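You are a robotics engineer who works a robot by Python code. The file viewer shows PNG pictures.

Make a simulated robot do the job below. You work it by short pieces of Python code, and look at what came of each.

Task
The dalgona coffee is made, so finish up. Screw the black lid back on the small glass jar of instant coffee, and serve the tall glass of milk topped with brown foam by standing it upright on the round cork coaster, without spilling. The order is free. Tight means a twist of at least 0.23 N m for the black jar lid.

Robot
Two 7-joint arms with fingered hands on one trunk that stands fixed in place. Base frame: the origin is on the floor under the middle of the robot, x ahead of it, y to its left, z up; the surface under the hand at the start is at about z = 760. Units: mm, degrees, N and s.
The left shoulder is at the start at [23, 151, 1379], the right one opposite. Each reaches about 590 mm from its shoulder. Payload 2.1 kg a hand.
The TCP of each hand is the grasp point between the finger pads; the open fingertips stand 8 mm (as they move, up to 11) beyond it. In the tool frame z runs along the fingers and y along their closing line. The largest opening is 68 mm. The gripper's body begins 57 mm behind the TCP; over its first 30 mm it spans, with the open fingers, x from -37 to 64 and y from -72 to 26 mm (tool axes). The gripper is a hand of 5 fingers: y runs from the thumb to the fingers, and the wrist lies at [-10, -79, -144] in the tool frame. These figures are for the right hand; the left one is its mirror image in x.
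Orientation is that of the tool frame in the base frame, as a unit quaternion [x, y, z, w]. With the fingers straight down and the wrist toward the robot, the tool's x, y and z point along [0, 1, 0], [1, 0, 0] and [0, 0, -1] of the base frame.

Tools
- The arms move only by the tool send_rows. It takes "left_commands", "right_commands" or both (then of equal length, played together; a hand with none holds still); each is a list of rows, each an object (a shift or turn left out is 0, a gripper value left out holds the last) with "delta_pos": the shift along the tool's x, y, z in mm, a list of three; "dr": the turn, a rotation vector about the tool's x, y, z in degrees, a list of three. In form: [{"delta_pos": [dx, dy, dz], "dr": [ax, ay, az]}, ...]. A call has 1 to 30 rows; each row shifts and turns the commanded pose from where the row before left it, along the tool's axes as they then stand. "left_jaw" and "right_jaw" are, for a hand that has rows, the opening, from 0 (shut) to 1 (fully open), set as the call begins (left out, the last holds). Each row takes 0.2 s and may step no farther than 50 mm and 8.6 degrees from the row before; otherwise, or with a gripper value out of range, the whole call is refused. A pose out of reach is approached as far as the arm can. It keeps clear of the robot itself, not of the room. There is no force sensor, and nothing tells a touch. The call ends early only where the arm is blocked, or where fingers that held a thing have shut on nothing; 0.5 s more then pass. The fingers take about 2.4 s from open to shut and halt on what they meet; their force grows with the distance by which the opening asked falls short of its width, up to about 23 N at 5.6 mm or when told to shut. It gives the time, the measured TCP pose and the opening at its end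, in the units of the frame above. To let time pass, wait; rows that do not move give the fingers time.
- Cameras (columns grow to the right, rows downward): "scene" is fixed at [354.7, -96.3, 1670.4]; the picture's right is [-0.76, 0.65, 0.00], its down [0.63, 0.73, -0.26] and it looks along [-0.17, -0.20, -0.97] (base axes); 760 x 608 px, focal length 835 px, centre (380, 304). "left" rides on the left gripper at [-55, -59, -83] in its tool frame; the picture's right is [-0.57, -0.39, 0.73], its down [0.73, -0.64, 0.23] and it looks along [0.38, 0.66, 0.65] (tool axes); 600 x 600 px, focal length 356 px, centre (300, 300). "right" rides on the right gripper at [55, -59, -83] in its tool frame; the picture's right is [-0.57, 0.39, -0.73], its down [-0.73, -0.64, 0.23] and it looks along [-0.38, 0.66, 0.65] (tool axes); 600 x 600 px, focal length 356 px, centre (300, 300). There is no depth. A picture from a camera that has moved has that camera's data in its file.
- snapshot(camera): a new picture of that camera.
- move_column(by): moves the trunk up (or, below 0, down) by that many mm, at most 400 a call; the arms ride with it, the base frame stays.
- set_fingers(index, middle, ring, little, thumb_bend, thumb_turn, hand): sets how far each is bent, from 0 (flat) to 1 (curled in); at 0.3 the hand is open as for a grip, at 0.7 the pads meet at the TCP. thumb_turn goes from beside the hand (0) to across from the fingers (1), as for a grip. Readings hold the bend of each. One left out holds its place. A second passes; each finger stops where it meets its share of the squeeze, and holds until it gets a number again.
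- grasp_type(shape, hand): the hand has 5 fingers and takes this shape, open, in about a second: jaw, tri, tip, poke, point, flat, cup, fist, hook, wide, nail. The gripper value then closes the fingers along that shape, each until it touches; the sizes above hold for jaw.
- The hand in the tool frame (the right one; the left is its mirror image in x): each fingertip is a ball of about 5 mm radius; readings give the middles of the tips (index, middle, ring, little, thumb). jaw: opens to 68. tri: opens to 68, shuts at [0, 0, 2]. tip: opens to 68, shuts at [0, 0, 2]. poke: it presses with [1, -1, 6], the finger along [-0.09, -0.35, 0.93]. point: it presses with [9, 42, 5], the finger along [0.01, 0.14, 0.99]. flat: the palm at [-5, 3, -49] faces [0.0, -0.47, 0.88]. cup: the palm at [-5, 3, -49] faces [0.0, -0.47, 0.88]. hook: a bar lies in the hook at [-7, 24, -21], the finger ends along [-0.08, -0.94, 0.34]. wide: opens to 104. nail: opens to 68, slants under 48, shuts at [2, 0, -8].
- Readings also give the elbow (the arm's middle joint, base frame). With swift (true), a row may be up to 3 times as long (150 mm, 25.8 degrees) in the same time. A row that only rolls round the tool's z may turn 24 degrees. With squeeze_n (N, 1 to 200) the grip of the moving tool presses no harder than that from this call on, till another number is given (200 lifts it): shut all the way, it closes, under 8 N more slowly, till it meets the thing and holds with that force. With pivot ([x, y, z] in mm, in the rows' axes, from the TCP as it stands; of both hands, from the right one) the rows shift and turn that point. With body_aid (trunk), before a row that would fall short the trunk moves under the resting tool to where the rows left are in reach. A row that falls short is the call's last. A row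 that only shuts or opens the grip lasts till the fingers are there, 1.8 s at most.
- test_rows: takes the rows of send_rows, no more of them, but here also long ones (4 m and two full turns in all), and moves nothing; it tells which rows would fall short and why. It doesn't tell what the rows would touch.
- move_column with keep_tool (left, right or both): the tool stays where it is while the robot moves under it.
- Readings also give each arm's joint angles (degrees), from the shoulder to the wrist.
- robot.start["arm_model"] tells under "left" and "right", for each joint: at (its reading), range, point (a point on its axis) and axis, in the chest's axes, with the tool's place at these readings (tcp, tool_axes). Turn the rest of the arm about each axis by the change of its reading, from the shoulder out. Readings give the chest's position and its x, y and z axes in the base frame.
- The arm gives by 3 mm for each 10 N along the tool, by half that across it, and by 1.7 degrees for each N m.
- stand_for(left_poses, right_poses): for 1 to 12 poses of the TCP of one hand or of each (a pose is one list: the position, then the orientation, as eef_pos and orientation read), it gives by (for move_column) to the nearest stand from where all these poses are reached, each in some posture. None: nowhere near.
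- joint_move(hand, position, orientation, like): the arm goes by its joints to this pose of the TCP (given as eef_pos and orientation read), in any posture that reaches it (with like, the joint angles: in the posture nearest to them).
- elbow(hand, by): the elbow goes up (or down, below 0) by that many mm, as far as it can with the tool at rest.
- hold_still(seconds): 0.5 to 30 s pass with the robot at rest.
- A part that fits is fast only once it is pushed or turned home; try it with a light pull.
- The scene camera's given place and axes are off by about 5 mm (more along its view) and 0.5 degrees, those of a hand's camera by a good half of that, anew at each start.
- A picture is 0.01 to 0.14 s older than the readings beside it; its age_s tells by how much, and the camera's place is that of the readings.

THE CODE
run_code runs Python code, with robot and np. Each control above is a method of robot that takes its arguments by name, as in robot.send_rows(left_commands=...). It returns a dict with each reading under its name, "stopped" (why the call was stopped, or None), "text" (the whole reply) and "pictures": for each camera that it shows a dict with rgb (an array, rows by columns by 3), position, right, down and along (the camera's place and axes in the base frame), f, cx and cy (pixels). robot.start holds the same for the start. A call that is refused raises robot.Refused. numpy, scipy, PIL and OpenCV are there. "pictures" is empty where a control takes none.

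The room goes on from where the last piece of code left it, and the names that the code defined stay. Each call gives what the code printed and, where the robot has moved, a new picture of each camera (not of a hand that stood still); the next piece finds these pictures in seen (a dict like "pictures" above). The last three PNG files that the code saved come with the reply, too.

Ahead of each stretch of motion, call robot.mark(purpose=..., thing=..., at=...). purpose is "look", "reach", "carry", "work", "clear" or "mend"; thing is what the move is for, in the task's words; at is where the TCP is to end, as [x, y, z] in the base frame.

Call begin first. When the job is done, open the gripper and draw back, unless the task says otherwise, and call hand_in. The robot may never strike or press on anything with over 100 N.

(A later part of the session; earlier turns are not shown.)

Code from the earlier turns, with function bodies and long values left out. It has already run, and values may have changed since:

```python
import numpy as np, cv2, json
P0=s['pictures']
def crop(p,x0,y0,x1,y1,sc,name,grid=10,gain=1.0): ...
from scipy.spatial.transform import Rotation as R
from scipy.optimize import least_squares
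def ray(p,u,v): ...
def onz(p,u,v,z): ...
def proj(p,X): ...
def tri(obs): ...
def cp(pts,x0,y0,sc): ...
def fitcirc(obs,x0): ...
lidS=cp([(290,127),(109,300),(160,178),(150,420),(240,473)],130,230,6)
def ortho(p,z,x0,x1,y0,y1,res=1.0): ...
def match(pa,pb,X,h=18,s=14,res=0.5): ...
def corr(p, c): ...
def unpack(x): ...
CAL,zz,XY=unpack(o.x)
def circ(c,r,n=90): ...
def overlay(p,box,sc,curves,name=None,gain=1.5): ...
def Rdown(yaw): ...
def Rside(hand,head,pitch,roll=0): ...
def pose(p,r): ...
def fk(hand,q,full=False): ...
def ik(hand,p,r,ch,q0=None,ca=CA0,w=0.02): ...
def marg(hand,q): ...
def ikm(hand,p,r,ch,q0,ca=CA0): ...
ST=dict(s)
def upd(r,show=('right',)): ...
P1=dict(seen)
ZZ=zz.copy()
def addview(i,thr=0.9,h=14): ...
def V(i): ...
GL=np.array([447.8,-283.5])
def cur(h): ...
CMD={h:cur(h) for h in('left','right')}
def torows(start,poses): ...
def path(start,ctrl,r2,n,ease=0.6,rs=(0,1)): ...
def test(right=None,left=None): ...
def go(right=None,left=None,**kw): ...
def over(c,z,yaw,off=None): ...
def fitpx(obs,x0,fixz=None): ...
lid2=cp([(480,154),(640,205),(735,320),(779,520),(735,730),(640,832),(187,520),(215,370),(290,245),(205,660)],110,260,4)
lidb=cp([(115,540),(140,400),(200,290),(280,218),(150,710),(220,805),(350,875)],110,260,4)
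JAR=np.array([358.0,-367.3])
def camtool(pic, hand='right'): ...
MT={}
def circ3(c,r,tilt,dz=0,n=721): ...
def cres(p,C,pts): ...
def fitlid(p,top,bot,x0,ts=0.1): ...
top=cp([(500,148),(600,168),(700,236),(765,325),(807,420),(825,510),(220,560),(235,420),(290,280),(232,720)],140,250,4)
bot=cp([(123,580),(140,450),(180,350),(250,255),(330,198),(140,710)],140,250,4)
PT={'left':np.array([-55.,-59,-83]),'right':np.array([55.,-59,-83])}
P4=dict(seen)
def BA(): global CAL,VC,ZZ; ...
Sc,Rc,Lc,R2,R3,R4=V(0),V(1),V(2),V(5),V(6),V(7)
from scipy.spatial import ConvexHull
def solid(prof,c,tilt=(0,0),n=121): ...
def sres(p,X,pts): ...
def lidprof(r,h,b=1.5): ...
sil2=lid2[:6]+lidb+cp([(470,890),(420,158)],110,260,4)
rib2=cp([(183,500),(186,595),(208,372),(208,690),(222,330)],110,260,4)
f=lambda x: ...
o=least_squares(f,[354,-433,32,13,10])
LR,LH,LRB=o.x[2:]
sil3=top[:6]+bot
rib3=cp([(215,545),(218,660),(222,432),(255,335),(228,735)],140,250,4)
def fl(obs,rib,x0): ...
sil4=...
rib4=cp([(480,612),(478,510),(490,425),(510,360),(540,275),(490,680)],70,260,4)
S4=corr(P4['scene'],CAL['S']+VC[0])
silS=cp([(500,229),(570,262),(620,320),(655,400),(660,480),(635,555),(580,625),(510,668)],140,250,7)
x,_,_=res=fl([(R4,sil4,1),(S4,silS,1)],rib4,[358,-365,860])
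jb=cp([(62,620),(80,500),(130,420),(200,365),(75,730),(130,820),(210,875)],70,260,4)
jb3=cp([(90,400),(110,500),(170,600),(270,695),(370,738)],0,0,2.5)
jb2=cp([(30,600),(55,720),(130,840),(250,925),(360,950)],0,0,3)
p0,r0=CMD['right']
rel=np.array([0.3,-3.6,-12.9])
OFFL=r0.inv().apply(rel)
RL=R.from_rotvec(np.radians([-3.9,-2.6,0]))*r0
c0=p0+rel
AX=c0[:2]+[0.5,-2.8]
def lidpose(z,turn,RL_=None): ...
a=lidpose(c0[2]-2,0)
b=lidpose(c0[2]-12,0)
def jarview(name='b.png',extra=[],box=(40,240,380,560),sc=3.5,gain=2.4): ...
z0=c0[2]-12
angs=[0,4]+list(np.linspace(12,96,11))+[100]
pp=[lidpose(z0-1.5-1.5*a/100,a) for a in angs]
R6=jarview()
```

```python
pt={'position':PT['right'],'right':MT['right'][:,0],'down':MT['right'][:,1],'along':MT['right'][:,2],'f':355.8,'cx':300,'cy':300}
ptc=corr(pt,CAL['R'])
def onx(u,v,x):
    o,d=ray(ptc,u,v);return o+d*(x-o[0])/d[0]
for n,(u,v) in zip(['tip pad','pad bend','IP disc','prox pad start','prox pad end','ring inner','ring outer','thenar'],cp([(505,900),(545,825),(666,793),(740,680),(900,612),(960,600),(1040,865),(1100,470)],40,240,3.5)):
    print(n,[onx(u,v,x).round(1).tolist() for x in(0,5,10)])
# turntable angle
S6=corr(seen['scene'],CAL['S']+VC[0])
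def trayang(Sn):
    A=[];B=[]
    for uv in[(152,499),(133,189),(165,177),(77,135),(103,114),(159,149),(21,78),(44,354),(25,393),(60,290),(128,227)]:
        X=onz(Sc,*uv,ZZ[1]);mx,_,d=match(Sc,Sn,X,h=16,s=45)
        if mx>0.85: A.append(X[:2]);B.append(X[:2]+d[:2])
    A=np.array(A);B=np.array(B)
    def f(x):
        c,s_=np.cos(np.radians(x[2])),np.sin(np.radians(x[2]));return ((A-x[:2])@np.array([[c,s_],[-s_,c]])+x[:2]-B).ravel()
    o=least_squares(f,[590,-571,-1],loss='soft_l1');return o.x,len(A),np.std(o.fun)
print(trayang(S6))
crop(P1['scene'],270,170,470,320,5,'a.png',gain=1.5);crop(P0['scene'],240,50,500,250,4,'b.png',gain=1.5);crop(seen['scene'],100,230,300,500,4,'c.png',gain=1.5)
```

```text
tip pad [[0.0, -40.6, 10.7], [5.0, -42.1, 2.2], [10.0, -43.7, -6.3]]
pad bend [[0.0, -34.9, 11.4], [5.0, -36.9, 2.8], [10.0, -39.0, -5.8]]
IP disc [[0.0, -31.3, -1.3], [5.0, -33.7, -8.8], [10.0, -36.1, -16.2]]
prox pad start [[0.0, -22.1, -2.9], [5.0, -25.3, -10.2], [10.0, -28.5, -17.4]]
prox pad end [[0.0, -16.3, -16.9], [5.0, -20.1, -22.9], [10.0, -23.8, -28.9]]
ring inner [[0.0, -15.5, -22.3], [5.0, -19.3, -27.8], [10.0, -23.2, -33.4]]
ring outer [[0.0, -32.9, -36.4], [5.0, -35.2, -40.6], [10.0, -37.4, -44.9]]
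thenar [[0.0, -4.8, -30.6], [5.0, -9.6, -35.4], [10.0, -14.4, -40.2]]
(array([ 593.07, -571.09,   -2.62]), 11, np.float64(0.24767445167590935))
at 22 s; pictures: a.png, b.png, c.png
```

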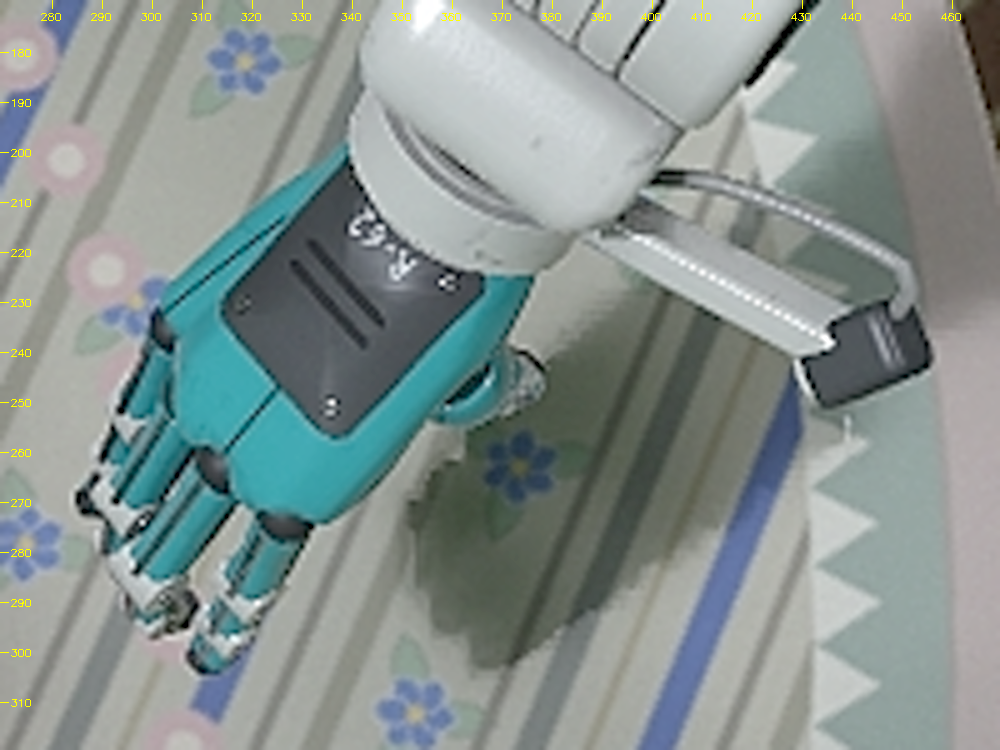

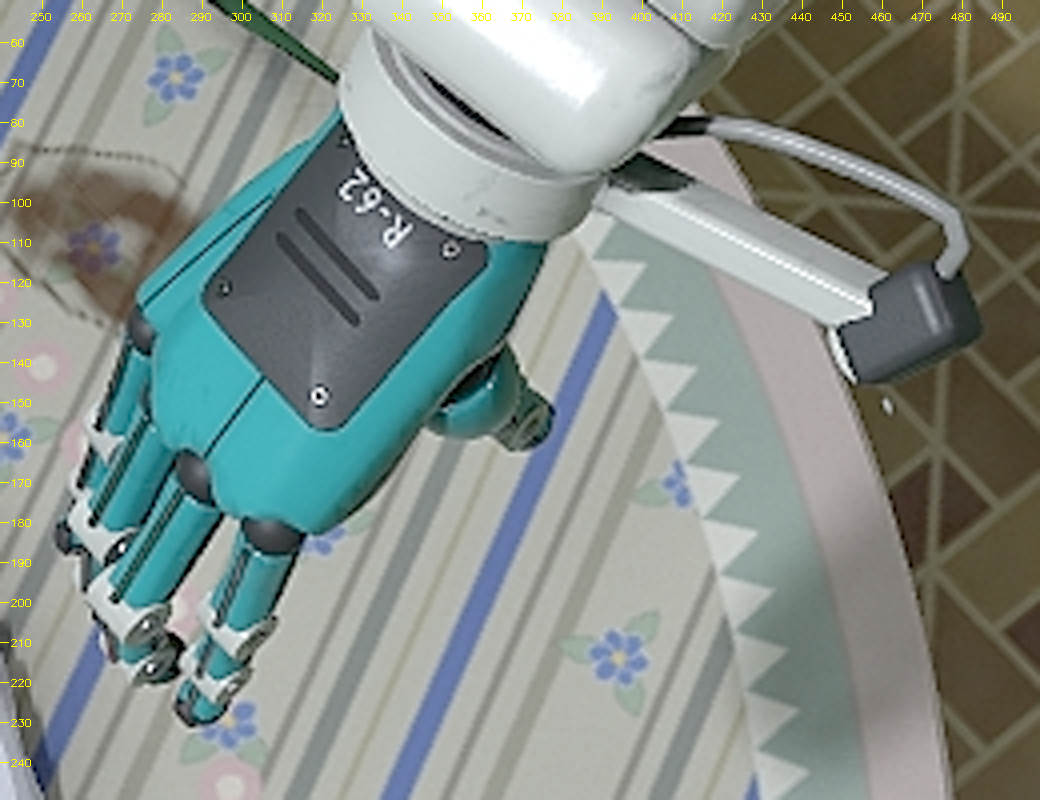

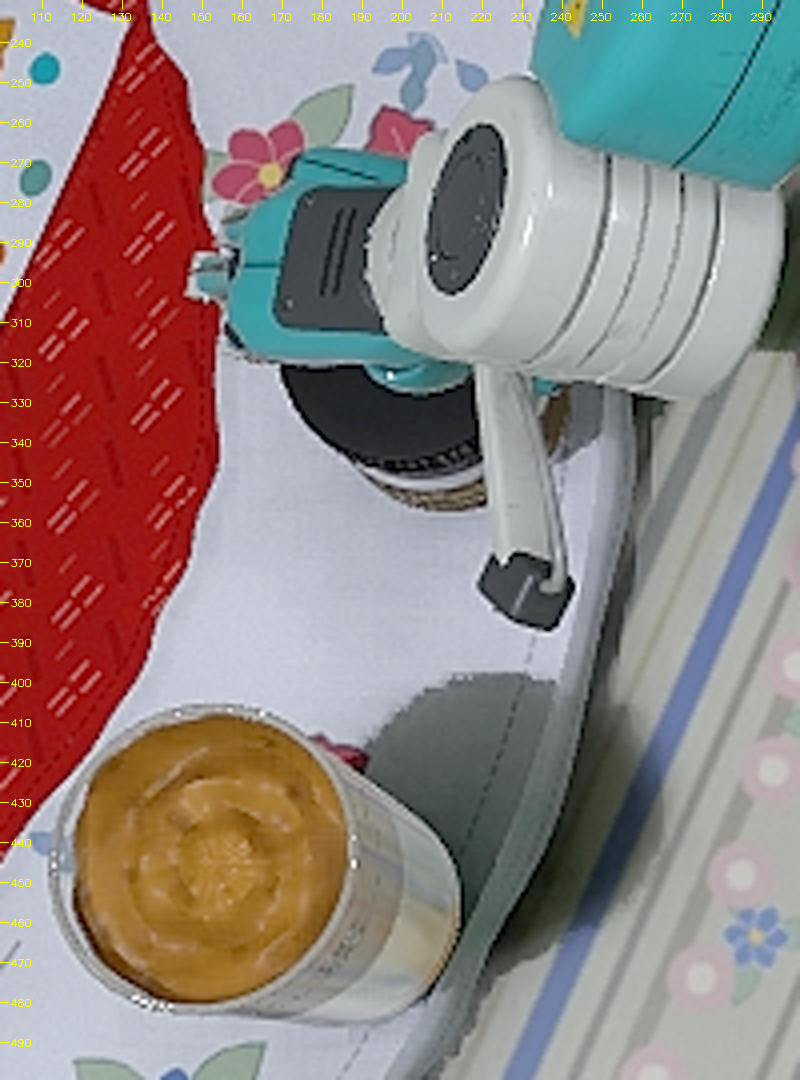

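```python
p_,r_=camtool(P0['right'])
for n,a,b in[('idx PIP',(263,630),(353,269)),('idx DIP',(238,682),(321,275)),('th IP',(530,422),(231,469)),('idx MCP',(272,535),(428,262))]:
    X,e=tri([(Sc,240+a[0]/4-.5,50+a[1]/4-.5),(Rc,*b)]);print(n,r_.inv().apply(X-p_),e)
def handpts(w,hand='right'):
    # balls (x,y,z,r) in the tool frame for opening w
    k=(w-68)/30
    ch=[([(10,16,-48),(8,33+8*k,-20-7*k),(6,38+13*k,-8-9*k),(4,38.5+17*k,2-9*k)],6),
        ([(-6,20,-50),(-6,36+8*k,-22-7*k),(-7,40+13*k,-8-9*k),(-7,39+17*k,3-11*k)],6),
        ([(-19,17,-50),(-19,35+8*k,-24-7*k),(-18,39+17*k,0-11*k)],6),
        ([(-32,12,-52),(-31,31+7*k,-32-6*k),(-29,38+13*k,-13-11*k)],5.5),
        ([(2,-26-5*k,-32-3*k),(1,-35-11*k,-12-7*k),(0,-39-17*k,1-11*k)],7),
        ([(3,-16,-52),(3,-24-4*k,-36-2*k)],12),
        ([(4,12,-54),(4,-35,-85)],12),([(-11,14,-56),(-11,-35,-85)],12),([(-26,10,-57),(-26,-35,-85)],12),
        ([(-10,-50,-105),(-10,-79,-144)],32),([(58,-64,-88),(58,-64,-88)],14),([(55,-64,-92),(10,-60,-118)],8)]
    B=[]
    for pts,r in ch:
        pts=np.array(pts,float)
        for a,b in zip(pts[:-1],pts[1:]):
            for t in np.linspace(0,1,5): B.append([*(a+t*(b-a)),r])
    B=np.array(B)
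    if hand=='left': B[:,0]*=-1
    return B
def world(B,pose): return pose[0]+pose[1].apply(B[:,:3])
def dcyl(B,pose,c,r,z0,z1):
    W=world(B,pose);dr=np.hypot(*(W[:,:2]-c).T)-r;dz=np.maximum(z0-W[:,2],W[:,2]-z1)
    d=np.where((dr>0)&(dz>0),np.hypot(dr,dz),np.maximum(dr,dz));return (d-B[:,3]).min()
TC=np.array([593.,-571.])
def rot2(p,a): a=np.radians(a);return TC+np.array([[np.cos(a),-np.sin(a)],[np.sin(a),np.cos(a)]])@(p-TC)
GL0=np.array([448.5,-283.1]);GL=rot2(GL0,-2.62);JAR0=JAR.copy();print('glass',GL,'jar home now',rot2(JAR0,-2.62))
sil6=cp([(443,520),(460,410),(520,300),(600,220),(700,178),(790,165),(880,185),(1000,315),(1035,410),(1046,490),(455,660),(500,785)],40,240,3.5)
rib6=cp([(530,490),(533,610),(560,340),(540,420)],40,240,3.5);silS6=cp([(281,372),(300,420),(350,460),(420,476),(475,462)],100,230,4)
print(fl([(R6,sil6,1),(S6,silS6,1)],rib6,[360,-366,846]))
CH=np.array(ST['chest position']);CA=np.array(ST['chest axes']).T
for h in(10,25,40):
    q,e,el=ikm('right',[360,-366,820],Rside('right',h,12,-8),CH,[20,20,40,70,40,-20,30],CA);print(h,q.round(),round(e,1),el.round())
print(Rside('right',25,12,-8).as_matrix())
for H in([300,-130],[330,-150]):
    for h in(40,60,80):
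        q,e,el=ikm('right',[*H,820],Rside('right',h,12,-8),CH,[20,20,40,70,40,-20,30],CA);print(H,h,q.round(),round(e,1),el.round())
    q=ST['left_joint angles']
    for y in(0,30,60,30,0,-30,-60,-90,-120):
        q,e,el=ikm('left',[*H,858],Rdown(y),CH,q,CA);print('   L',y,q.round(),round(e,1),el.round())
```

```text
idx PIP [ 11.52  25.99 -27.52] [[0.2, 0.3], [0.6, 0.6]]
idx DIP [ 10.21  32.28 -11.05] [[0.2, 0.3], [0.5, 0.5]]
th IP [  7.22 -36.3  -14.95] [[0.2, 1.0], [1.7, 2.8]]
idx MCP [  9.14  19.31 -51.68] [[0.4, 1.4], [2.6, 2.7]]
glass [ 461.81 -276.8 ] jar home now [ 367.56 -356.77]
(array([ 358.42, -364.7 ,  846.71,    2.12,    2.82]), np.float64(0.6750064999884022), array([0.12, 0.26, 0.34, 0.26, 0.57]))
10 [ -1.   9.  36. 100.  39. -15.  50.] 0.0 [  37. -199.  823.]
25 [ -1.  17.  40.  92.  85. -28.  10.] 0.0 [  39. -228.  831.]
40 [ -1.  31.  34.  78. 113. -39.  -9.] 0.0 [  43. -273.  855.]
[[ 0.13  0.44  0.89]
 [ 0.21 -0.89  0.41]
 [ 0.97  0.14 -0.21]]
[300, -130] 40 [-30.   1.   3. 129.  39.  -9.  41.] 0.0 [ -63. -156.  847.]
[300, -130] 60 [-25.  15.  10. 123.  90. -24.   4.] 0.0 [ -42. -210.  845.]
[300, -130] 80 [-11.  12.  20. 111.  97. -58.  -2.] 0.0 [   4. -203.  828.]
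   L 0 [ 95. -13. -97.  94.  52. -95. 107.] 0.0 [ 254.   79. 1025.]
   L 30 [  87.  -23.  -91.   77.   51. -113.  123.] 1.0 [ 236.   43. 1004.]
   L 60 [  91.  -23.  -92.   71.   66. -115.  149.] 25.5 [ 237.   43. 1016.]
   L 30 [  87.  -23.  -91.   77.   51. -113.  123.] 1.0 [ 236.   43. 1004.]
   L 0 [ 97. -13. -99.  94.  54. -93. 109.] 0.0 [ 254.   78. 1033.]
   L -30 [ 91.  -2. -94. 103.  47. -79.  79.] 0.0 [ 263.  119. 1012.]
   L -60 [ 97.   4. -99. 101.  62. -53.  48.] 0.0 [ 267.  144. 1035.]
   L -90 [ 94.   5. -95.  90.  91. -48.  -7.] 0.0 [ 267.  146. 1023.]
   L -120 [ 89.  -2. -88.  70. 111. -66. -54.] 0.0 [ 262.  118. 1007.]
[330, -150] 40 [-21.   2.   8. 124.  45. -15.  37.] 0.0 [ -32. -161.  832.]
[330, -150] 60 [-14.   7.  18. 116.  85. -39.   6.] 0.0 [  -6. -185.  826.]
[330, -150] 80 [ -5.  24.  13. 102. 106. -51.  -5.] 0.0 [  29. -243.  838.]
   L 0 [ 88. -17. -91.  78.  45. -93.  95.] 0.0 [ 246.   63. 1005.]
   L 30 [  88.  -23.  -90.   69.   48. -105.  117.] 16.0 [ 236.   43. 1006.]
   L 60 [  90.  -23.  -90.   65.   60. -111.  142.] 42.3 [ 237.   43. 1013.]
   L 30 [  88.  -23.  -90.   69.   48. -105.  117.] 16.0 [ 236.   43. 1006.]
   L 0 [ 91. -17. -93.  78.  48. -91.  96.] 0.0 [ 247.   63. 1014.]
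   L -30 [ 89.  -7. -91.  88.  47. -75.  70.] 0.0 [ 259.  101. 1006.]
   L -60 [ 88.  -1. -89.  86.  63. -58.  32.] 0.0 [ 263.  123. 1004.]
   L -90 [ 87.  -3. -86.  72.  91. -56. -19.] 0.0 [ 261.  116. 1001.]
   L -120 [ 90. -15. -87.  43. 116. -72. -68.] 0.0 [ 250.   71. 1012.]
at 22 s; pictures: none, as the robot has not moved
```

```python
import types
_old=handpts
def handpts(w,hand='right'):
    B=_old(w,'right');k=(w-68)/30
    pts=np.array([(9,17,-50),(7,27+8*k,-27-7*k),(5.5,33+13*k,-11-9*k),(4,38.5+17*k,2-9*k)]);i=0
    for a,b in zip(pts[:-1],pts[1:]):
        for t in np.linspace(0,1,5): B[i,:3]=a+t*(b-a);i+=1
    if hand=='left': B[:,0]*=-1
    return B
jb6=cp([(183,540),(200,440),(260,335),(200,640),(260,735)],40,240,3.5)
print('jar base',least_squares(lambda x:cres(R6,circ([x[0],x[1],792.2],31.1,721),jb6),[358,-366]).x)
JAR=np.array([358,-364.5])
RJ=Rside('right',25,12,-8)
def side(c,z,r,depth=-4,yo=-2): # jar axis passes through (0,yo,depth) in the tool frame
    o=r.apply([0,yo,depth]);return np.array([c[0]-o[0],c[1]-o[1],z]),r
fw=np.array([np.cos(np.radians(25)),np.sin(np.radians(25)),0])
g=side(JAR,822,RJ);pre=g[0]-22*fw+[0,0,5]
p0=CMD['right'][0]
pp=path(CMD['right'],[p0+[0,0,14]-10*fw,p0-45*fw+[0,0,5],pre-12*fw+[0,0,12],pre],RJ,15,ease=0.4)
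B=handpts(88)
for q in pp+path(pp[-1],[g[0]],RJ,3):
    print(q[0],'jar %.1f tray %.1f table %.1f glass %.1f'%(dcyl(B,q,JAR,32,788,861),dcyl(B,q,TC,356,700,788),dcyl(B,q,[581,-631],634,700,760),dcyl(B,q,GL,34,788,930)))
print(max(np.linalg.norm(r['dr']) for r in torows(CMD['right'],pp)))
test(pp+[g]);
```

```text
jar base [ 359.99 -365.97]
[ 360.77 -370.65  859.95] jar 5.8 tray 69.4 table 97.4 glass 50.6
[ 357.95 -371.94  861.94] jar 7.5 tray 72.1 table 100.1 glass 60.6
[ 354.26 -373.6   863.3 ] jar 9.3 tray 73.5 table 101.4 glass 72.6
[ 349.95 -375.48  863.73] jar 11.1 tray 73.0 table 100.8 glass 85.9
[ 345.41 -377.36  863.06] jar 13.1 tray 71.4 table 99.0 glass 99.8
[ 341.11 -378.99  861.23] jar 15.0 tray 68.7 table 96.0 glass 113.6
[ 337.51 -380.16  858.3 ] jar 16.9 tray 65.0 table 91.9 glass 126.7
[ 334.95 -380.72  854.47] jar 18.4 tray 60.0 table 87.0 glass 130.4
[ 333.63 -380.63  850.01] jar 18.1 tray 54.1 table 81.4 glass 131.1
[ 333.54 -379.96  845.25] jar 17.8 tray 47.1 table 75.1 glass 130.3
[ 334.52 -378.84  840.53] jar 17.8 tray 39.1 table 67.1 glass 128.2
[ 336.25 -377.48  836.16] jar 17.3 tray 31.8 table 59.8 glass 125.4
[ 338.39 -376.1   832.36] jar 16.6 tray 25.4 table 53.4 glass 122.2
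[ 340.56 -374.88  829.3 ] jar 15.9 tray 20.1 table 48.1 glass 119.0
[ 342.5  -373.91  827.  ] jar 14.4 tray 14.9 table 40.3 glass 116.3
[ 348.26 -371.23  825.56] jar 10.4 tray 13.5 table 38.9 glass 110.0
[ 356.68 -367.3   823.44] jar 2.3 tray 11.3 table 36.8 glass 100.7
[ 362.44 -364.62  822.  ] jar -2.9 tray 9.9 table 35.3 glass 94.4
6.628883312333244
TEST every row is in reach
right fingertips at the last pose, as now bent (base frame): [[381.0, -388.0, 828.0], [380.0, -390.0, 817.0], [375.0, -392.0, 807.0], [366.0, -397.0, 799.0], [348.0, -329.0, 816.0]]
at 22 s; pictures: scene
```

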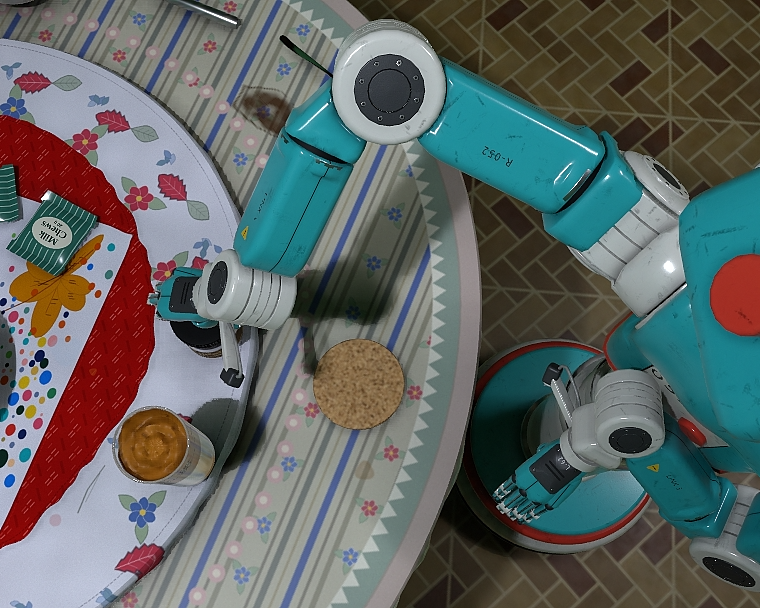

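```python
robot.mark(purpose='reach',thing='small glass jar of instant coffee',at=g[0].tolist())
r=go([CMD['right']],right_jaw=0.85)
r=go(pp);print(ST['right_fingertips'])
R7=jarview(box=(100,100,500,600),sc=2.2,gain=2);S7=corr(robot.snapshot(camera='scene')['pictures']['scene'],CAL['S']+VC[0]);print(trayang(S7))
overlay(S7,(150,260,280,380),7,[circ([*JAR,792],31,200),circ([*JAR,846],31.84,200),circ([*JAR,860],30.5,200)],'a.png',gain=2);
```

```text
right t 23.7 [364.5, -366.3, 855.9] yawY -49.5 z [-0.074, -0.036, -0.997] w 88.6 bend [0.21, 0.22, 0.2, 0.13, 0.0, 1.0] q [-33.4, 121.4, 11.0, 100.0, 66.5, -52.9, 92.9] el [143.2, -335.4, 1109.6]
   err [ 1.84  3.47 -1.8 ] [-0.14 -0.02  0.54]
right t 28.0 [344.3, -371.9, 825.4] yawY -63.1 z [0.885, 0.416, -0.209] w 88.7 bend [0.21, 0.22, 0.19, 0.12, 0.0, 1.0] q [-23.8, 45.1, 18.8, 95.4, 63.5, 8.8, 62.6] el [-8.5, -309.2, 898.0]
   err [ 1.8   2.01 -1.6 ] [-0.17 -0.    0.2 ]
[[4.3, 48.4, -3.3], [-7.5, 48.4, -3.1], [-18.5, 49.2, -5.5], [-29.4, 45.6, -19.3], [0.0, -49.5, -4.8]]
cam tcp [ 344.9  -370.74  825.46]
(array([ 593.62, -570.98,   -2.63]), 11, np.float64(0.26237419727732586))
at 28 s; pictures: scene, right, b.png, a.png
```

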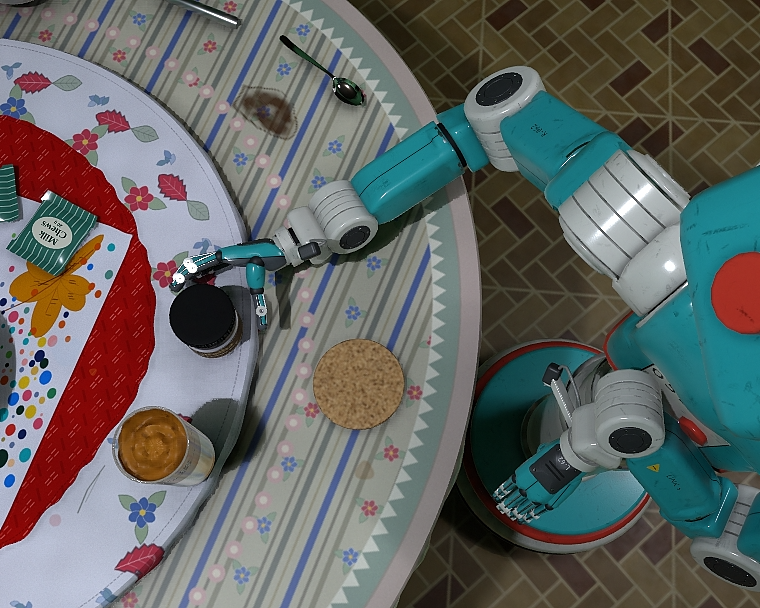

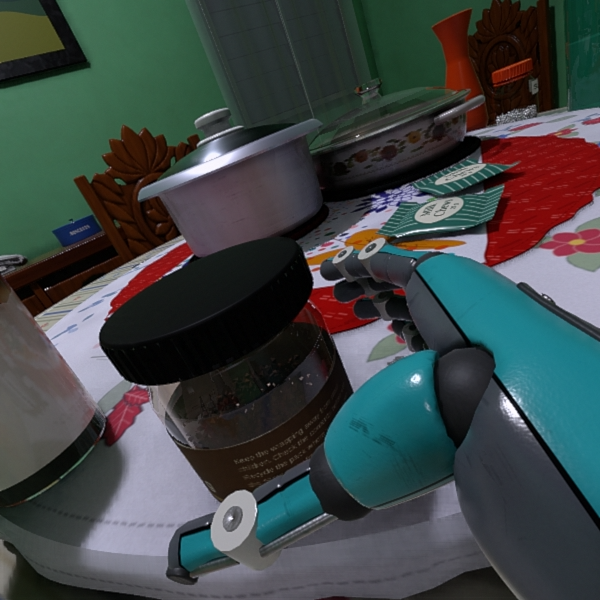

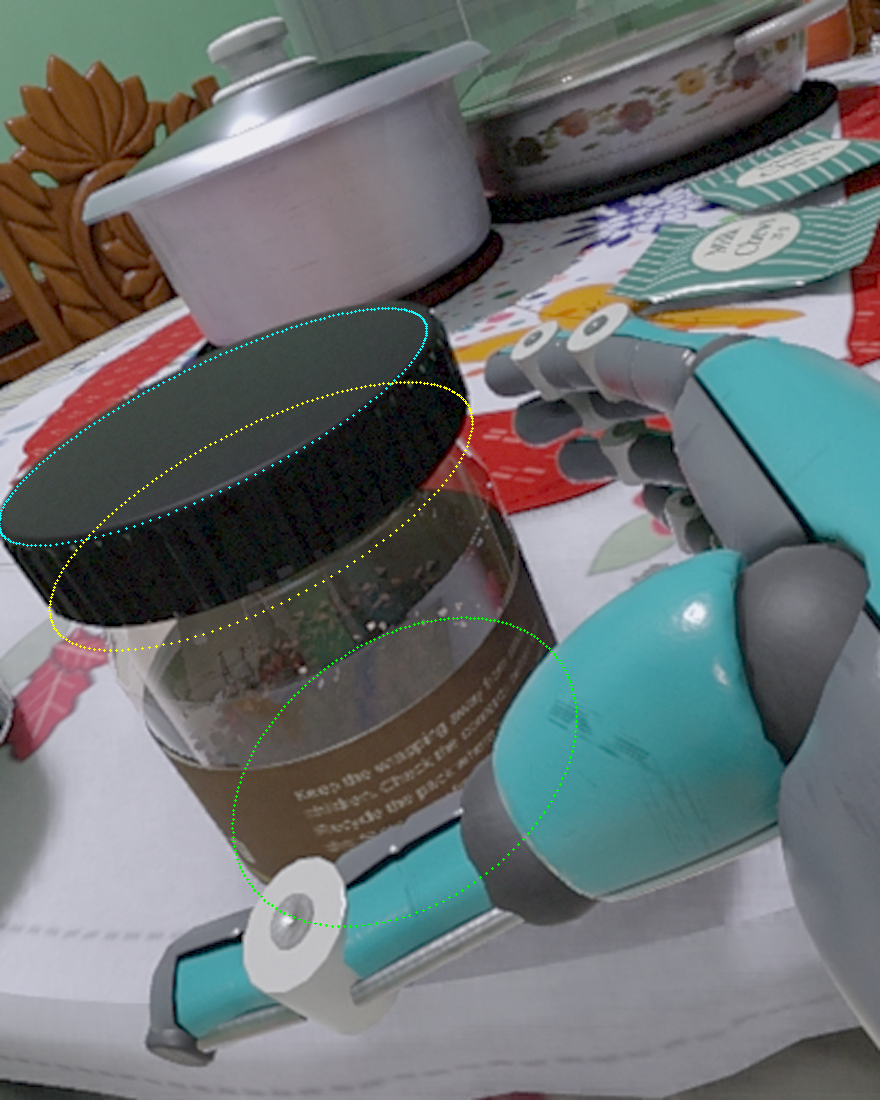

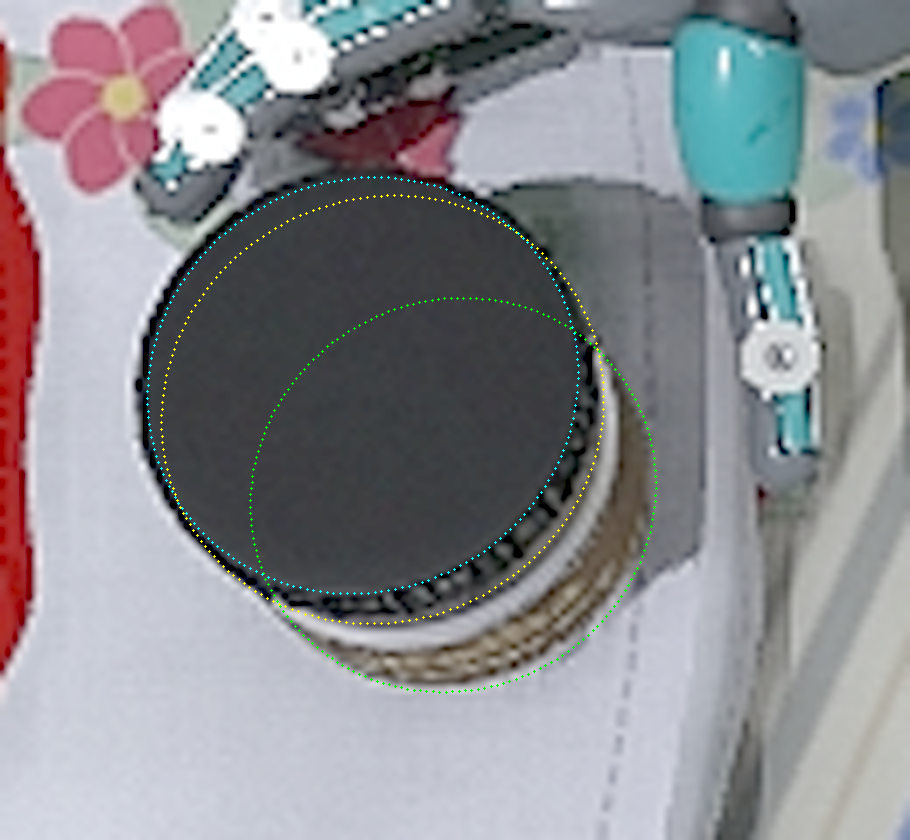

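```python
CMD['right']=(CMD['right'][0]+[1.8,2.0,-1.6],CMD['right'][1])
JAR=np.array([358,-365.5])
g=side(JAR,820,RJ,depth=-2,yo=0.5)
B=handpts(86);print('jar %.1f lid %.1f tray %.1f'%(dcyl(B,g,JAR,31,788,840),dcyl(B,g,JAR,32,848,861),dcyl(B,g,TC,356,700,788)))
robot.mark(purpose='reach',thing='small glass jar of instant coffee',at=g[0].tolist())
r=go(path(CMD['right'],[g[0]],RJ,4))
r=go([CMD['right']],right_jaw=0,squeeze_n=14);print(ST['right_fingertips'])
R8=jarview(box=(100,100,500,600),sc=2.2,gain=2);S8=corr(robot.snapshot(camera='scene')['pictures']['scene'],CAL['S']+VC[0]);print(trayang(S8))
overlay(S8,(150,250,280,380),7,[circ([*JAR,792],31,200),circ([*JAR,848],31.84,200),circ([*JAR,860.5],30.5,200)],'a.png',gain=2);
```

```text
jar 0.9 lid 6.7 tray 7.9
right t 29.3 [359.9, -363.1, 819.4] yawY -63.1 z [0.885, 0.416, -0.209] w 88.7 bend [0.21, 0.22, 0.19, 0.12, 0.0, 1.0] q [-17.5, 42.3, 16.3, 93.4, 62.4, 6.3, 59.8] el [5.8, -303.0, 884.7]
   err [ 0.35  1.13 -0.6 ] [-0.17 -0.    0.2 ]
right t 31.2 [360.1, -363.5, 819.3] yawY -63.1 z [0.885, 0.416, -0.209] w 57.3 bend [0.35, 0.39, 0.41, 0.44, 0.36, 0.98] q [-17.4, 42.5, 16.1, 93.3, 62.4, 6.4, 59.9] el [7.0, -305.7, 881.8]
   err [ 0.55  0.73 -0.7 ] [-0.17 -0.    0.2 ]
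[[2.7, 33.7, 3.1], [-8.1, 30.3, 2.8], [-18.4, 30.4, -0.3], [-26.8, 27.5, -8.3], [0.6, -32.4, 1.7]]
cam tcp [ 359.47 -363.72  818.11]
(array([ 593.91, -570.83,   -2.64]), 11, np.float64(0.2796307466678123))
at 31 s; pictures: scene, right, b.png, a.png
```

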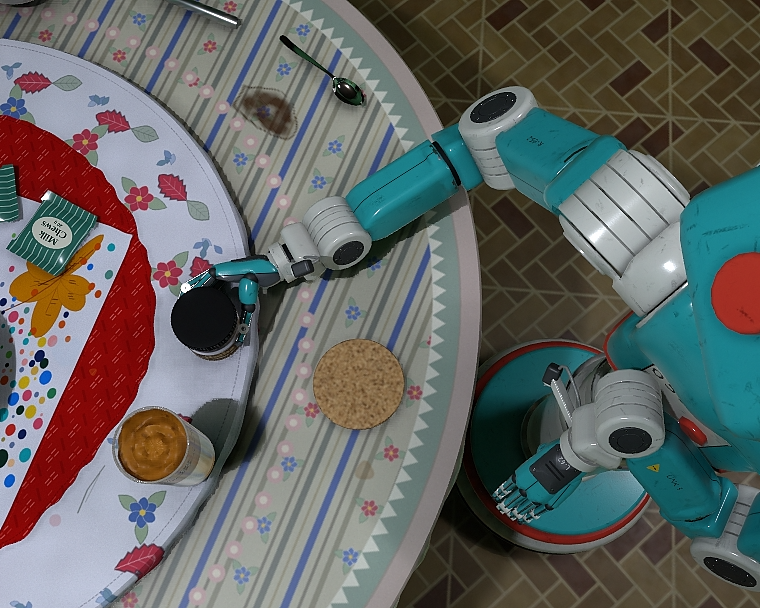

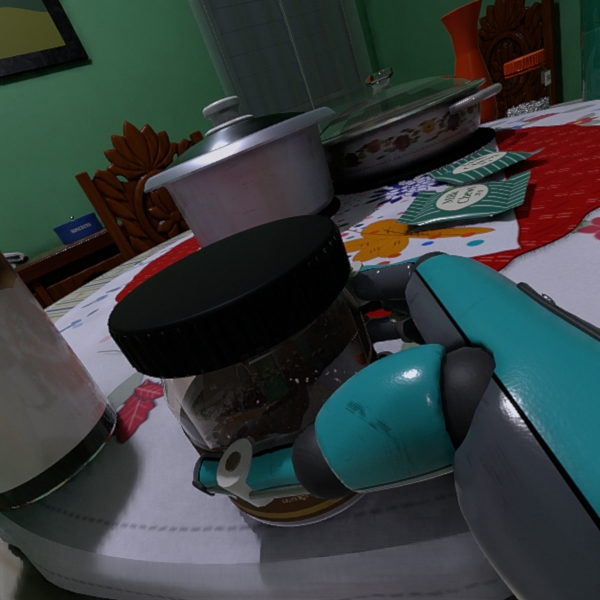

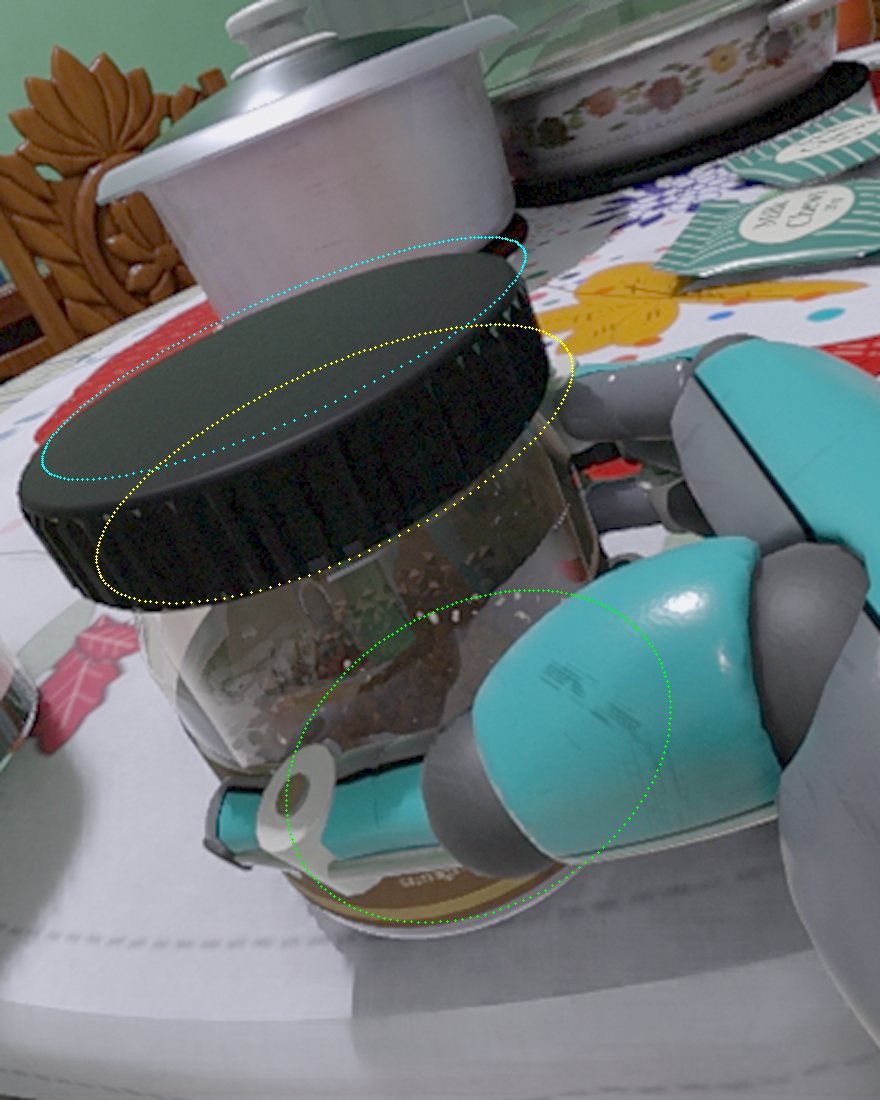

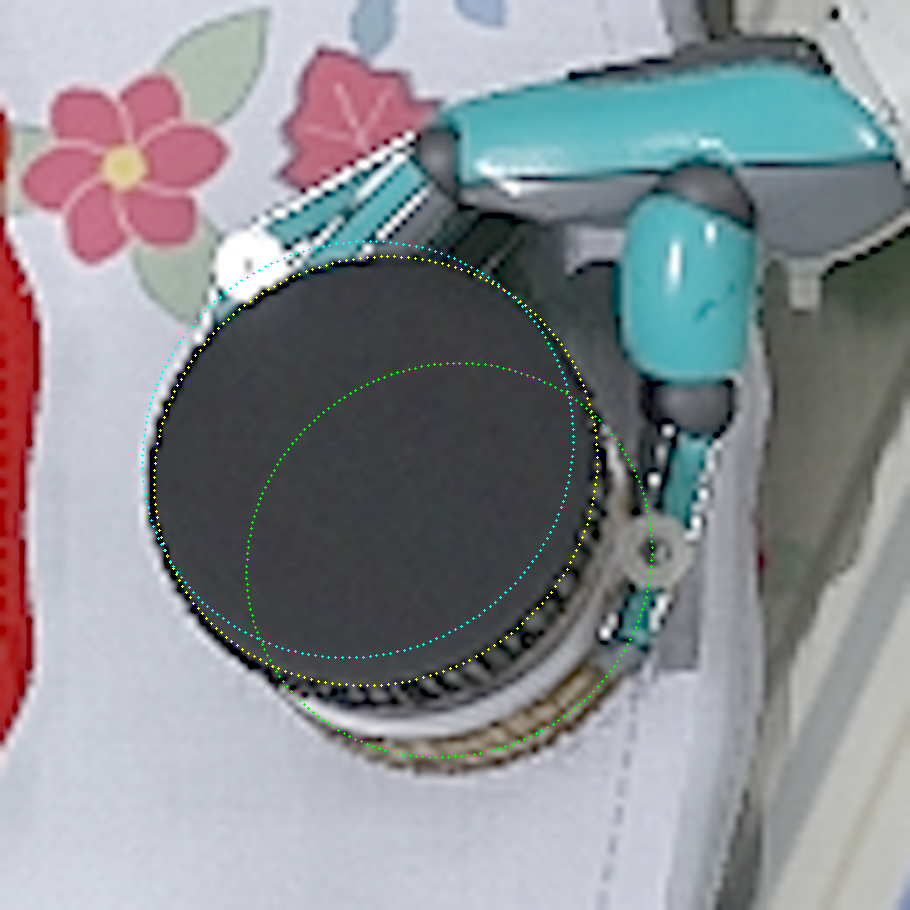

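```python
sil7=cp([(0,505),(100,415),(230,345),(380,302),(430,312),(455,365),(466,405),(420,485),(300,570),(180,617),(95,625),(50,605),(15,562)],100,100,2.2)
silS7=cp([(370,166),(230,220),(137,390),(180,530),(260,590),(370,615),(500,570),(580,480),(597,380),(560,255),(480,190)],150,260,7)
f=lambda x: np.r_[sres(R7,solid(lidprof(x[5],x[6]),x[:3],x[3:5]),sil7),2*sres(S7,solid(lidprof(x[5],x[6]),x[:3]+x[7:10],x[3:5]),silS7),x[7:10]*.7]
o=least_squares(f,[358,-365,848,.1,.1,32,13,0,0,0]);print(o.x,np.std(o.fun));LR,LH=o.x[5:7];DS=o.x[7:10]
def fl2(obs,x0):
    f=lambda x: np.r_[np.concatenate([w*sres(p,solid(lidprof(LR,LH),x[:3]+(x[5:8] if i else 0),x[3:5]),pts) for i,(p,pts,w) in enumerate(obs)]),0.7*(x[5:8]-DS)]
    o=least_squares(f,np.r_[x0,0.1,0.1,DS]);return o.x,round(np.std(o.fun),2)
sil8=cp([(20,490),(60,420),(200,333),(350,275),(470,252),(520,275),(540,330),(549,380),(500,460),(400,535),(270,590),(150,610),(85,595),(45,545)],100,100,2.2)
silS8=cp([(400,256),(250,305),(147,480),(190,615),(280,685),(380,704),(510,660),(590,560),(606,460),(560,335)],150,250,7)
x,e=fl2([(R8,sil8,1),(S8,silS8,2)],[358,-362,848]);print(x,e)
H=np.array([305.,-135])
p0,r0=CMD['right']
RH=R.from_euler('z',25,degrees=True)*R.from_rotvec(np.radians([-x[3],-x[4],0]))*r0
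pH=np.array([*H,806])
N=18
pr=path(CMD['right'],[p0+[0,0,40],p0+[-15,50,30],pH+[10,-40,35],pH],RH,N,ease=0.8,rs=(0.1,1))
CMD['left']=cur('left');l0=CMD['left'][0]
OFFLH=np.array([3.,-1,0])
lp,lr=over(H,885,25,OFFLH)
pl=path(CMD['left'],[l0+[10,10,90],lp+[-20,40,35],lp],lr,N,ease=0.6)
def hh(a,b,wr=60,wl=80):
    A=handpts(wr);Bl=handpts(wl,'left');D=np.linalg.norm(world(A,a)[:,None]-world(Bl,b)[None],axis=2)-A[:,3,None]-Bl[None,:,3];i=np.unravel_index(D.argmin(),D.shape);return round(D.min(),1),A[i[0],:3].round(),Bl[i[1],:3].round()
for a,b in zip(pr,pl): print(a[0],b[0],hh(a,b))
test(pr,pl)
test(pr+[pr[-1]]*6,pl+[over(H,843,y,OFFLH) for y in(25,0,-25,-50,-75,-100)]);
for y in(25,0,-25,-50,-75,-100): print(y,hh(pr[-1],over(H,843,y,OFFLH)))
```

```text
[ 359.24 -365.44  847.53   -0.03   -0.88   32.     11.85   -1.32   -0.07    0.2 ] 0.7615860253461156
[ 359.33 -362.97  845.93    0.25   -1.92   -0.59    0.06   -0.08] 0.73
[ 359.52 -364.13  822.82] [205.27 -36.45 793.24] (np.float64(224.1), array([ -10.,  -79., -144.]), array([-58., -64., -88.]))
[ 359.33 -363.47  827.23] [207.02 -36.14 802.86] (np.float64(223.3), array([ -10.,  -79., -144.]), array([-58., -64., -88.]))
[ 358.78 -361.55  832.4 ] [209.8  -36.59 814.15] (np.float64(220.3), array([ -10.,  -79., -144.]), array([-58., -64., -88.]))
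[ 357.67 -357.51  837.51] [213.83 -38.19 826.47] (np.float64(217.6), array([ -10.,  -79., -144.]), array([-58., -64., -88.]))
[ 355.79 -350.48  841.9 ] [219.21 -41.23 839.15] (np.float64(209.7), array([ 58., -64., -88.]), array([-58., -64., -88.]))
[ 353.02 -339.75  845.08] [225.92 -45.85 851.61] (np.float64(193.4), array([ 58., -64., -88.]), array([-58., -64., -88.]))
[ 349.3  -324.93  846.79] [233.81 -52.05 863.26] (np.float64(172.3), array([ 58., -64., -88.]), array([-58., -64., -88.]))
[ 344.69 -306.1   846.95] [242.62 -59.68 873.63] (np.float64(147.0), array([ 58., -64., -88.]), array([-58., -64., -88.]))
[ 339.38 -283.85  845.62] [251.99 -68.45 882.33] (np.float64(119.5), array([ 58., -64., -88.]), array([-58., -64., -88.]))
[ 333.62 -259.28  842.96] [261.51 -78.   889.07] (np.float64(93.0), array([ 58., -64., -88.]), array([-58., -64., -88.]))
[ 327.77 -233.89  839.16] [270.78 -87.9  893.74] (np.float64(72.2), array([ 58., -64., -88.]), array([-58., -64., -88.]))
[ 322.16 -209.34  834.44] [279.39 -97.73 896.33] (np.float64(62.5), array([ 58., -64., -88.]), array([-58., -64., -88.]))
[ 317.12 -187.19  829.06] [ 287.04 -107.07  896.99] (np.float64(51.3), array([ 58., -64., -88.]), array([ -0., -46.,  -3.]))
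[ 312.89 -168.64  823.36] [ 293.52 -115.58  896.  ] (np.float64(36.9), array([ 58., -64., -88.]), array([ -0., -46.,  -3.]))
[ 309.6  -154.34  817.71] [ 298.71 -123.    893.78] (np.float64(33.2), array([ 58., -64., -88.]), array([ -0., -46.,  -3.]))
[ 307.26 -144.32  812.58] [ 302.63 -129.14  890.83] (np.float64(36.1), array([ 58., -64., -88.]), array([ -0., -46.,  -3.]))
[ 305.77 -138.11  808.5 ] [ 305.4  -133.92  887.72] (np.float64(40.4), array([ 58., -64., -88.]), array([ -0., -46.,  -3.]))
[ 305. -135.  806.] [ 307.17 -137.3   885.  ] (np.float64(43.6), array([ 58., -64., -88.]), array([ -0., -46.,  -3.]))
TEST left hand would fall short: row 2, 3, 4, 5, 6, 7, 8, 9, 10, 11, 12, 13, 14, 15, 17, 18 (row 2: the arm would meet the robot's body; short by 10.0 mm and 1.0 degrees; another posture of the arm reaches the last pose; with body_aid the robot looks for a place from which the rows are in reach)
left fingertips at the last pose, as now bent (base frame): [[343.0, -124.0, 884.0], [339.0, -113.0, 883.0], [334.0, -103.0, 886.0], [328.0, -95.0, 899.0], [271.0, -153.0, 885.0]]
right fingertips at the last pose, as now bent (base frame): [[332.0, -153.0, 813.0], [329.0, -154.0, 801.0], [326.0, -159.0, 792.0], [319.0, -166.0, 785.0], [280.0, -114.0, 802.0]]
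TEST left hand would fall short: row 2, 3, 4, 5, 6, 7, 8, 9, 10, 11, 12, 13, 14, 15, 16, 17, 18, 19, 20, 21 (row 2: the arm would meet the robot's body; short by 12.0 mm and 1.0 degrees; another posture of the arm reaches the last pose; with body_aid the robot looks for a place from which the rows are in reach)
left fingertips at the last pose, as now bent (base frame): [[291.0, -171.0, 842.0], [301.0, -174.0, 841.0], [312.0, -176.0, 844.0], [322.0, -176.0, 857.0], [308.0, -96.0, 843.0]]
right fingertips at the last pose, as now bent (base frame): [[332.0, -153.0, 813.0], [329.0, -154.0, 801.0], [326.0, -159.0, 792.0], [319.0, -166.0, 785.0], [280.0, -114.0, 802.0]]
25 (np.float64(9.4), array([  3., -16., -52.]), array([ -0., -46.,  -3.]))
0 (np.float64(14.4), array([  3., -23., -35.]), array([ -0., -46.,  -3.]))
-25 (np.float64(21.8), array([ 5., 32., -2.]), array([-4., 45., -2.]))
-50 (np.float64(18.9), array([  7.,  26., -21.]), array([-4., 45., -2.]))
-75 (np.float64(11.9), array([  8.,  21., -38.]), array([-4., 45., -2.]))
-100 (np.float64(4.1), array([  9.,  17., -50.]), array([-4., 45., -2.]))
at 31 s; pictures: scene
```

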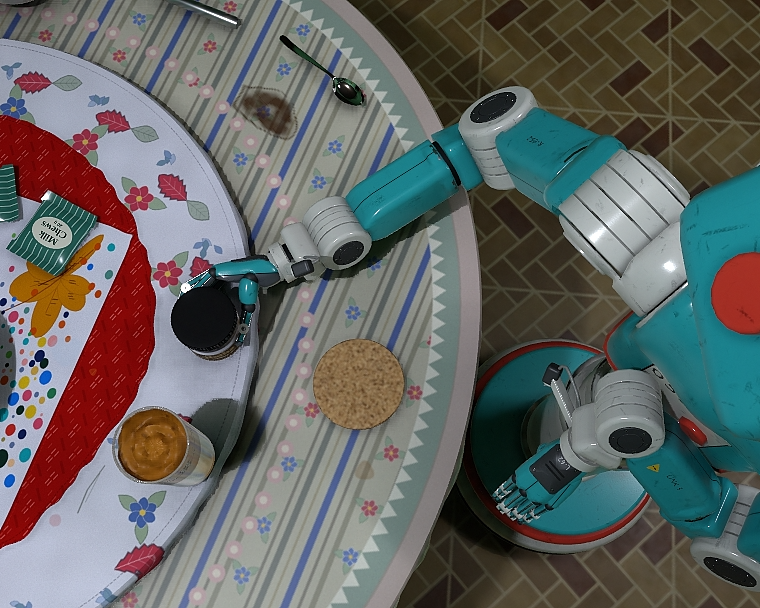

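```python
def tq(right=None,left=None):
    kw={}
    if right: kw['right_commands']=torows(CMD['right'],right)
    if left: kw['left_commands']=torows(CMD['left'],left)
    return [l[:260] for l in robot.test_rows(**kw)['text'].split('\n') if 'fingertips' not in l]
for H_ in([305,-135],[335,-120],[360,-110]):
  for y0 in(-30,0,20):
    lp,lr=over(H_,880,y0,OFFLH)
    pl=path(CMD['left'],[l0+[60,25,25],lp+[0,70,0],lp],lr,14,ease=0.6)
    print(H_,y0,tq(left=pl+[over(H_,843,y,OFFLH) for y in range(y0,-161,-20)]))
```

```text
[305, -135] -30 ['every row is in reach']
[305, -135] 0 ["left hand would fall short: row 7, 8, 9, 10, 11, 12, 13, 14, 15, 23 (row 7: the arm would meet the robot's body; short by 20.0 mm and 0.0 degrees; the last pose is in reach with the trunk moved by -100.0 mm; with body_aid the robot looks for a place from which"]
[305, -135] 20 ["left hand would fall short: row 4, 5, 6, 7, 8, 9, 10, 11, 12, 13, 14, 15, 16, 24 (row 4: the arm would meet the robot's body; short by 5.0 mm and 1.0 degrees; the last pose is in reach with the trunk moved by -100.0 mm; with body_aid the robot looks for a plac"]
[335, -120] -30 ['left hand would fall short: row 21 (row 21: joint 2 at its end (1 is at the shoulder); short by 1.0 mm and 7.0 degrees; the last pose is in reach with the trunk moved by -50.0 mm; with body_aid the robot looks for a place from which the rows are in reach)']
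[335, -120] 0 ['left hand would fall short: row 23 (row 23: joint 2 at its end (1 is at the shoulder); short by 2.0 mm and 16.0 degrees; no clear posture reaches the last pose from here; it does with the tool turned by [-13.0, -27.0, 0.0] degrees about the base axes; with bod']
[335, -120] 20 ["left hand would fall short: row 5, 6, 7, 8, 9, 10, 11, 12, 13, 14, 15, 16, 24 (row 5: the arm would meet the robot's body; short by 3.0 mm and 0.0 degrees; no clear posture reaches the last pose from here; it does with the tool turned by [-13.0, -27.0, 0.0] de"]
[360, -110] -30 ['left hand would fall short: row 21 (row 21: joint 2 at its end (1 is at the shoulder); short by 2.0 mm and 19.0 degrees; no clear posture reaches the last pose from here; it does with the tool turned by [-8.0, -29.0, 0.0] degrees about the base axes; with body']
[360, -110] 0 ['left hand would fall short: row 22, 23 (row 22: the arm is stretched; short by 1.0 mm and 10.0 degrees; no clear posture reaches the last pose from here; it does with the tool turned by [-13.0, -27.0, 0.0] degrees about the base axes; with body_aid the robot l']
[360, -110] 20 ["left hand would fall short: row 7, 8, 9, 10, 11, 12, 13, 14, 15, 23, 24 (row 7: the arm would meet the robot's body; short by 25.0 mm and 2.0 degrees; no clear posture reaches the last pose from here; it does with the tool turned by [-13.0, -27.0, 0.0] degrees"]
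at 31 s; pictures: scene
```

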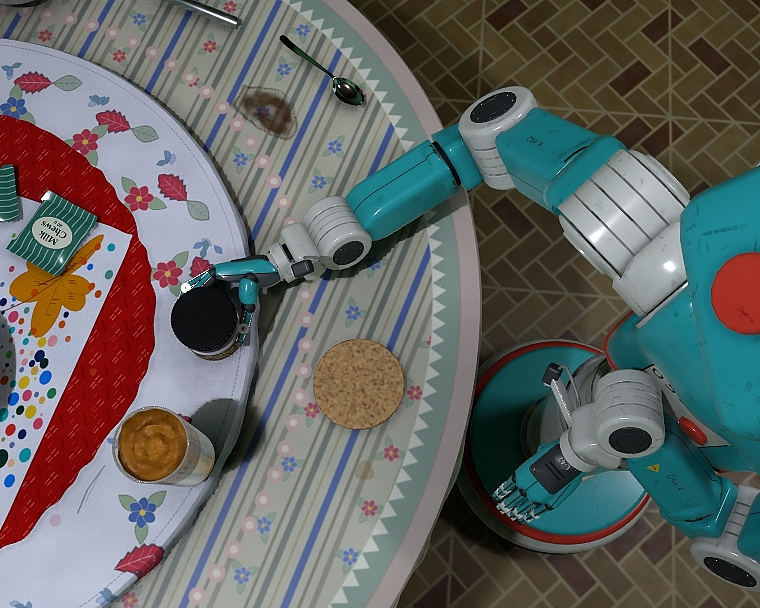

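```python
H=np.array([332.,-122]);pH=np.array([*H,805])
p0,r0=CMD['right'];opts={}
for dh in(-10,0,10):
    RH=R.from_euler('z',dh,degrees=True)*R.from_rotvec(np.radians([-0.25,1.2,0]))*r0
    pr=path(CMD['right'],[p0+[0,0,40],p0+[-15,50,30],pH+[0,-40,30],pH],RH,N,ease=0.8,rs=(0.1,1))
    lp,lr=over(H,875,-5,OFFLH)
    pl=path(CMD['left'],[l0+[60,25,35],lp+[0,70,15],lp],lr,N,ease=0.6)
    opts[dh]=(pr,pl)
    ys=[-5,-5,-25,-45,-65,-85,-105,-115,-125,-135]
    print(dh,min(hh(a,b)[0] for a,b in zip(pr,pl)),[(y,float(hh(pr[-1],over(H,841,y,OFFLH))[0])) for y in ys])
    print(tq(pr+[pr[-1]]*len(ys),pl+[over(H,841,y,OFFLH) for y in ys]))
    print('left-table',min(dcyl(handpts(90,'left'),q,[581,-631],640,700,760) for q in pl),'right-table',dcyl(handpts(60),pr[-1],[581,-631],640,700,760))
```

```text
-10 22.9 [(-5, 9.0), (-5, 9.0), (-25, 11.5), (-45, 16.8), (-65, 20.6), (-85, 18.3), (-105, 13.1), (-115, 9.7), (-125, 6.2), (-135, 3.6)]
["left hand would fall short: row 9, 10, 11, 12, 13, 14, 15, 16, 17, 18 (row 9: the arm would meet the robot's body; short by 9.0 mm and 0.0 degrees; another posture of the arm reaches the last pose; with body_aid the robot looks for a place from which the rows "]
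left-table 40.95753438304386 right-table 18.330085176347097
0 29.8 [(-5, 9.6), (-5, 9.6), (-25, 13.9), (-45, 20.7), (-65, 19.8), (-85, 15.9), (-105, 9.7), (-115, 6.2), (-125, 3.6), (-135, 2.7)]
["left hand would fall short: row 9, 10, 11, 12, 13, 14, 15, 16, 17, 18 (row 9: the arm would meet the robot's body; short by 9.0 mm and 0.0 degrees; another posture of the arm reaches the last pose; with body_aid the robot looks for a place from which the rows "]
left-table 40.95753438304386 right-table 18.330085176347097
10 35.4 [(-5, 11.5), (-5, 11.5), (-25, 16.8), (-45, 20.6), (-65, 18.3), (-85, 13.1), (-105, 6.2), (-115, 3.6), (-125, 2.7), (-135, 2.5)]
["left hand would fall short: row 9, 10, 11, 12, 13, 14, 15, 16, 17, 18 (row 9: the arm would meet the robot's body; short by 9.0 mm and 0.0 degrees; another posture of the arm reaches the last pose; with body_aid the robot looks for a place from which the rows "]
left-table 40.95753438304386 right-table 18.330085176347097
at 31 s; pictures: scene
```

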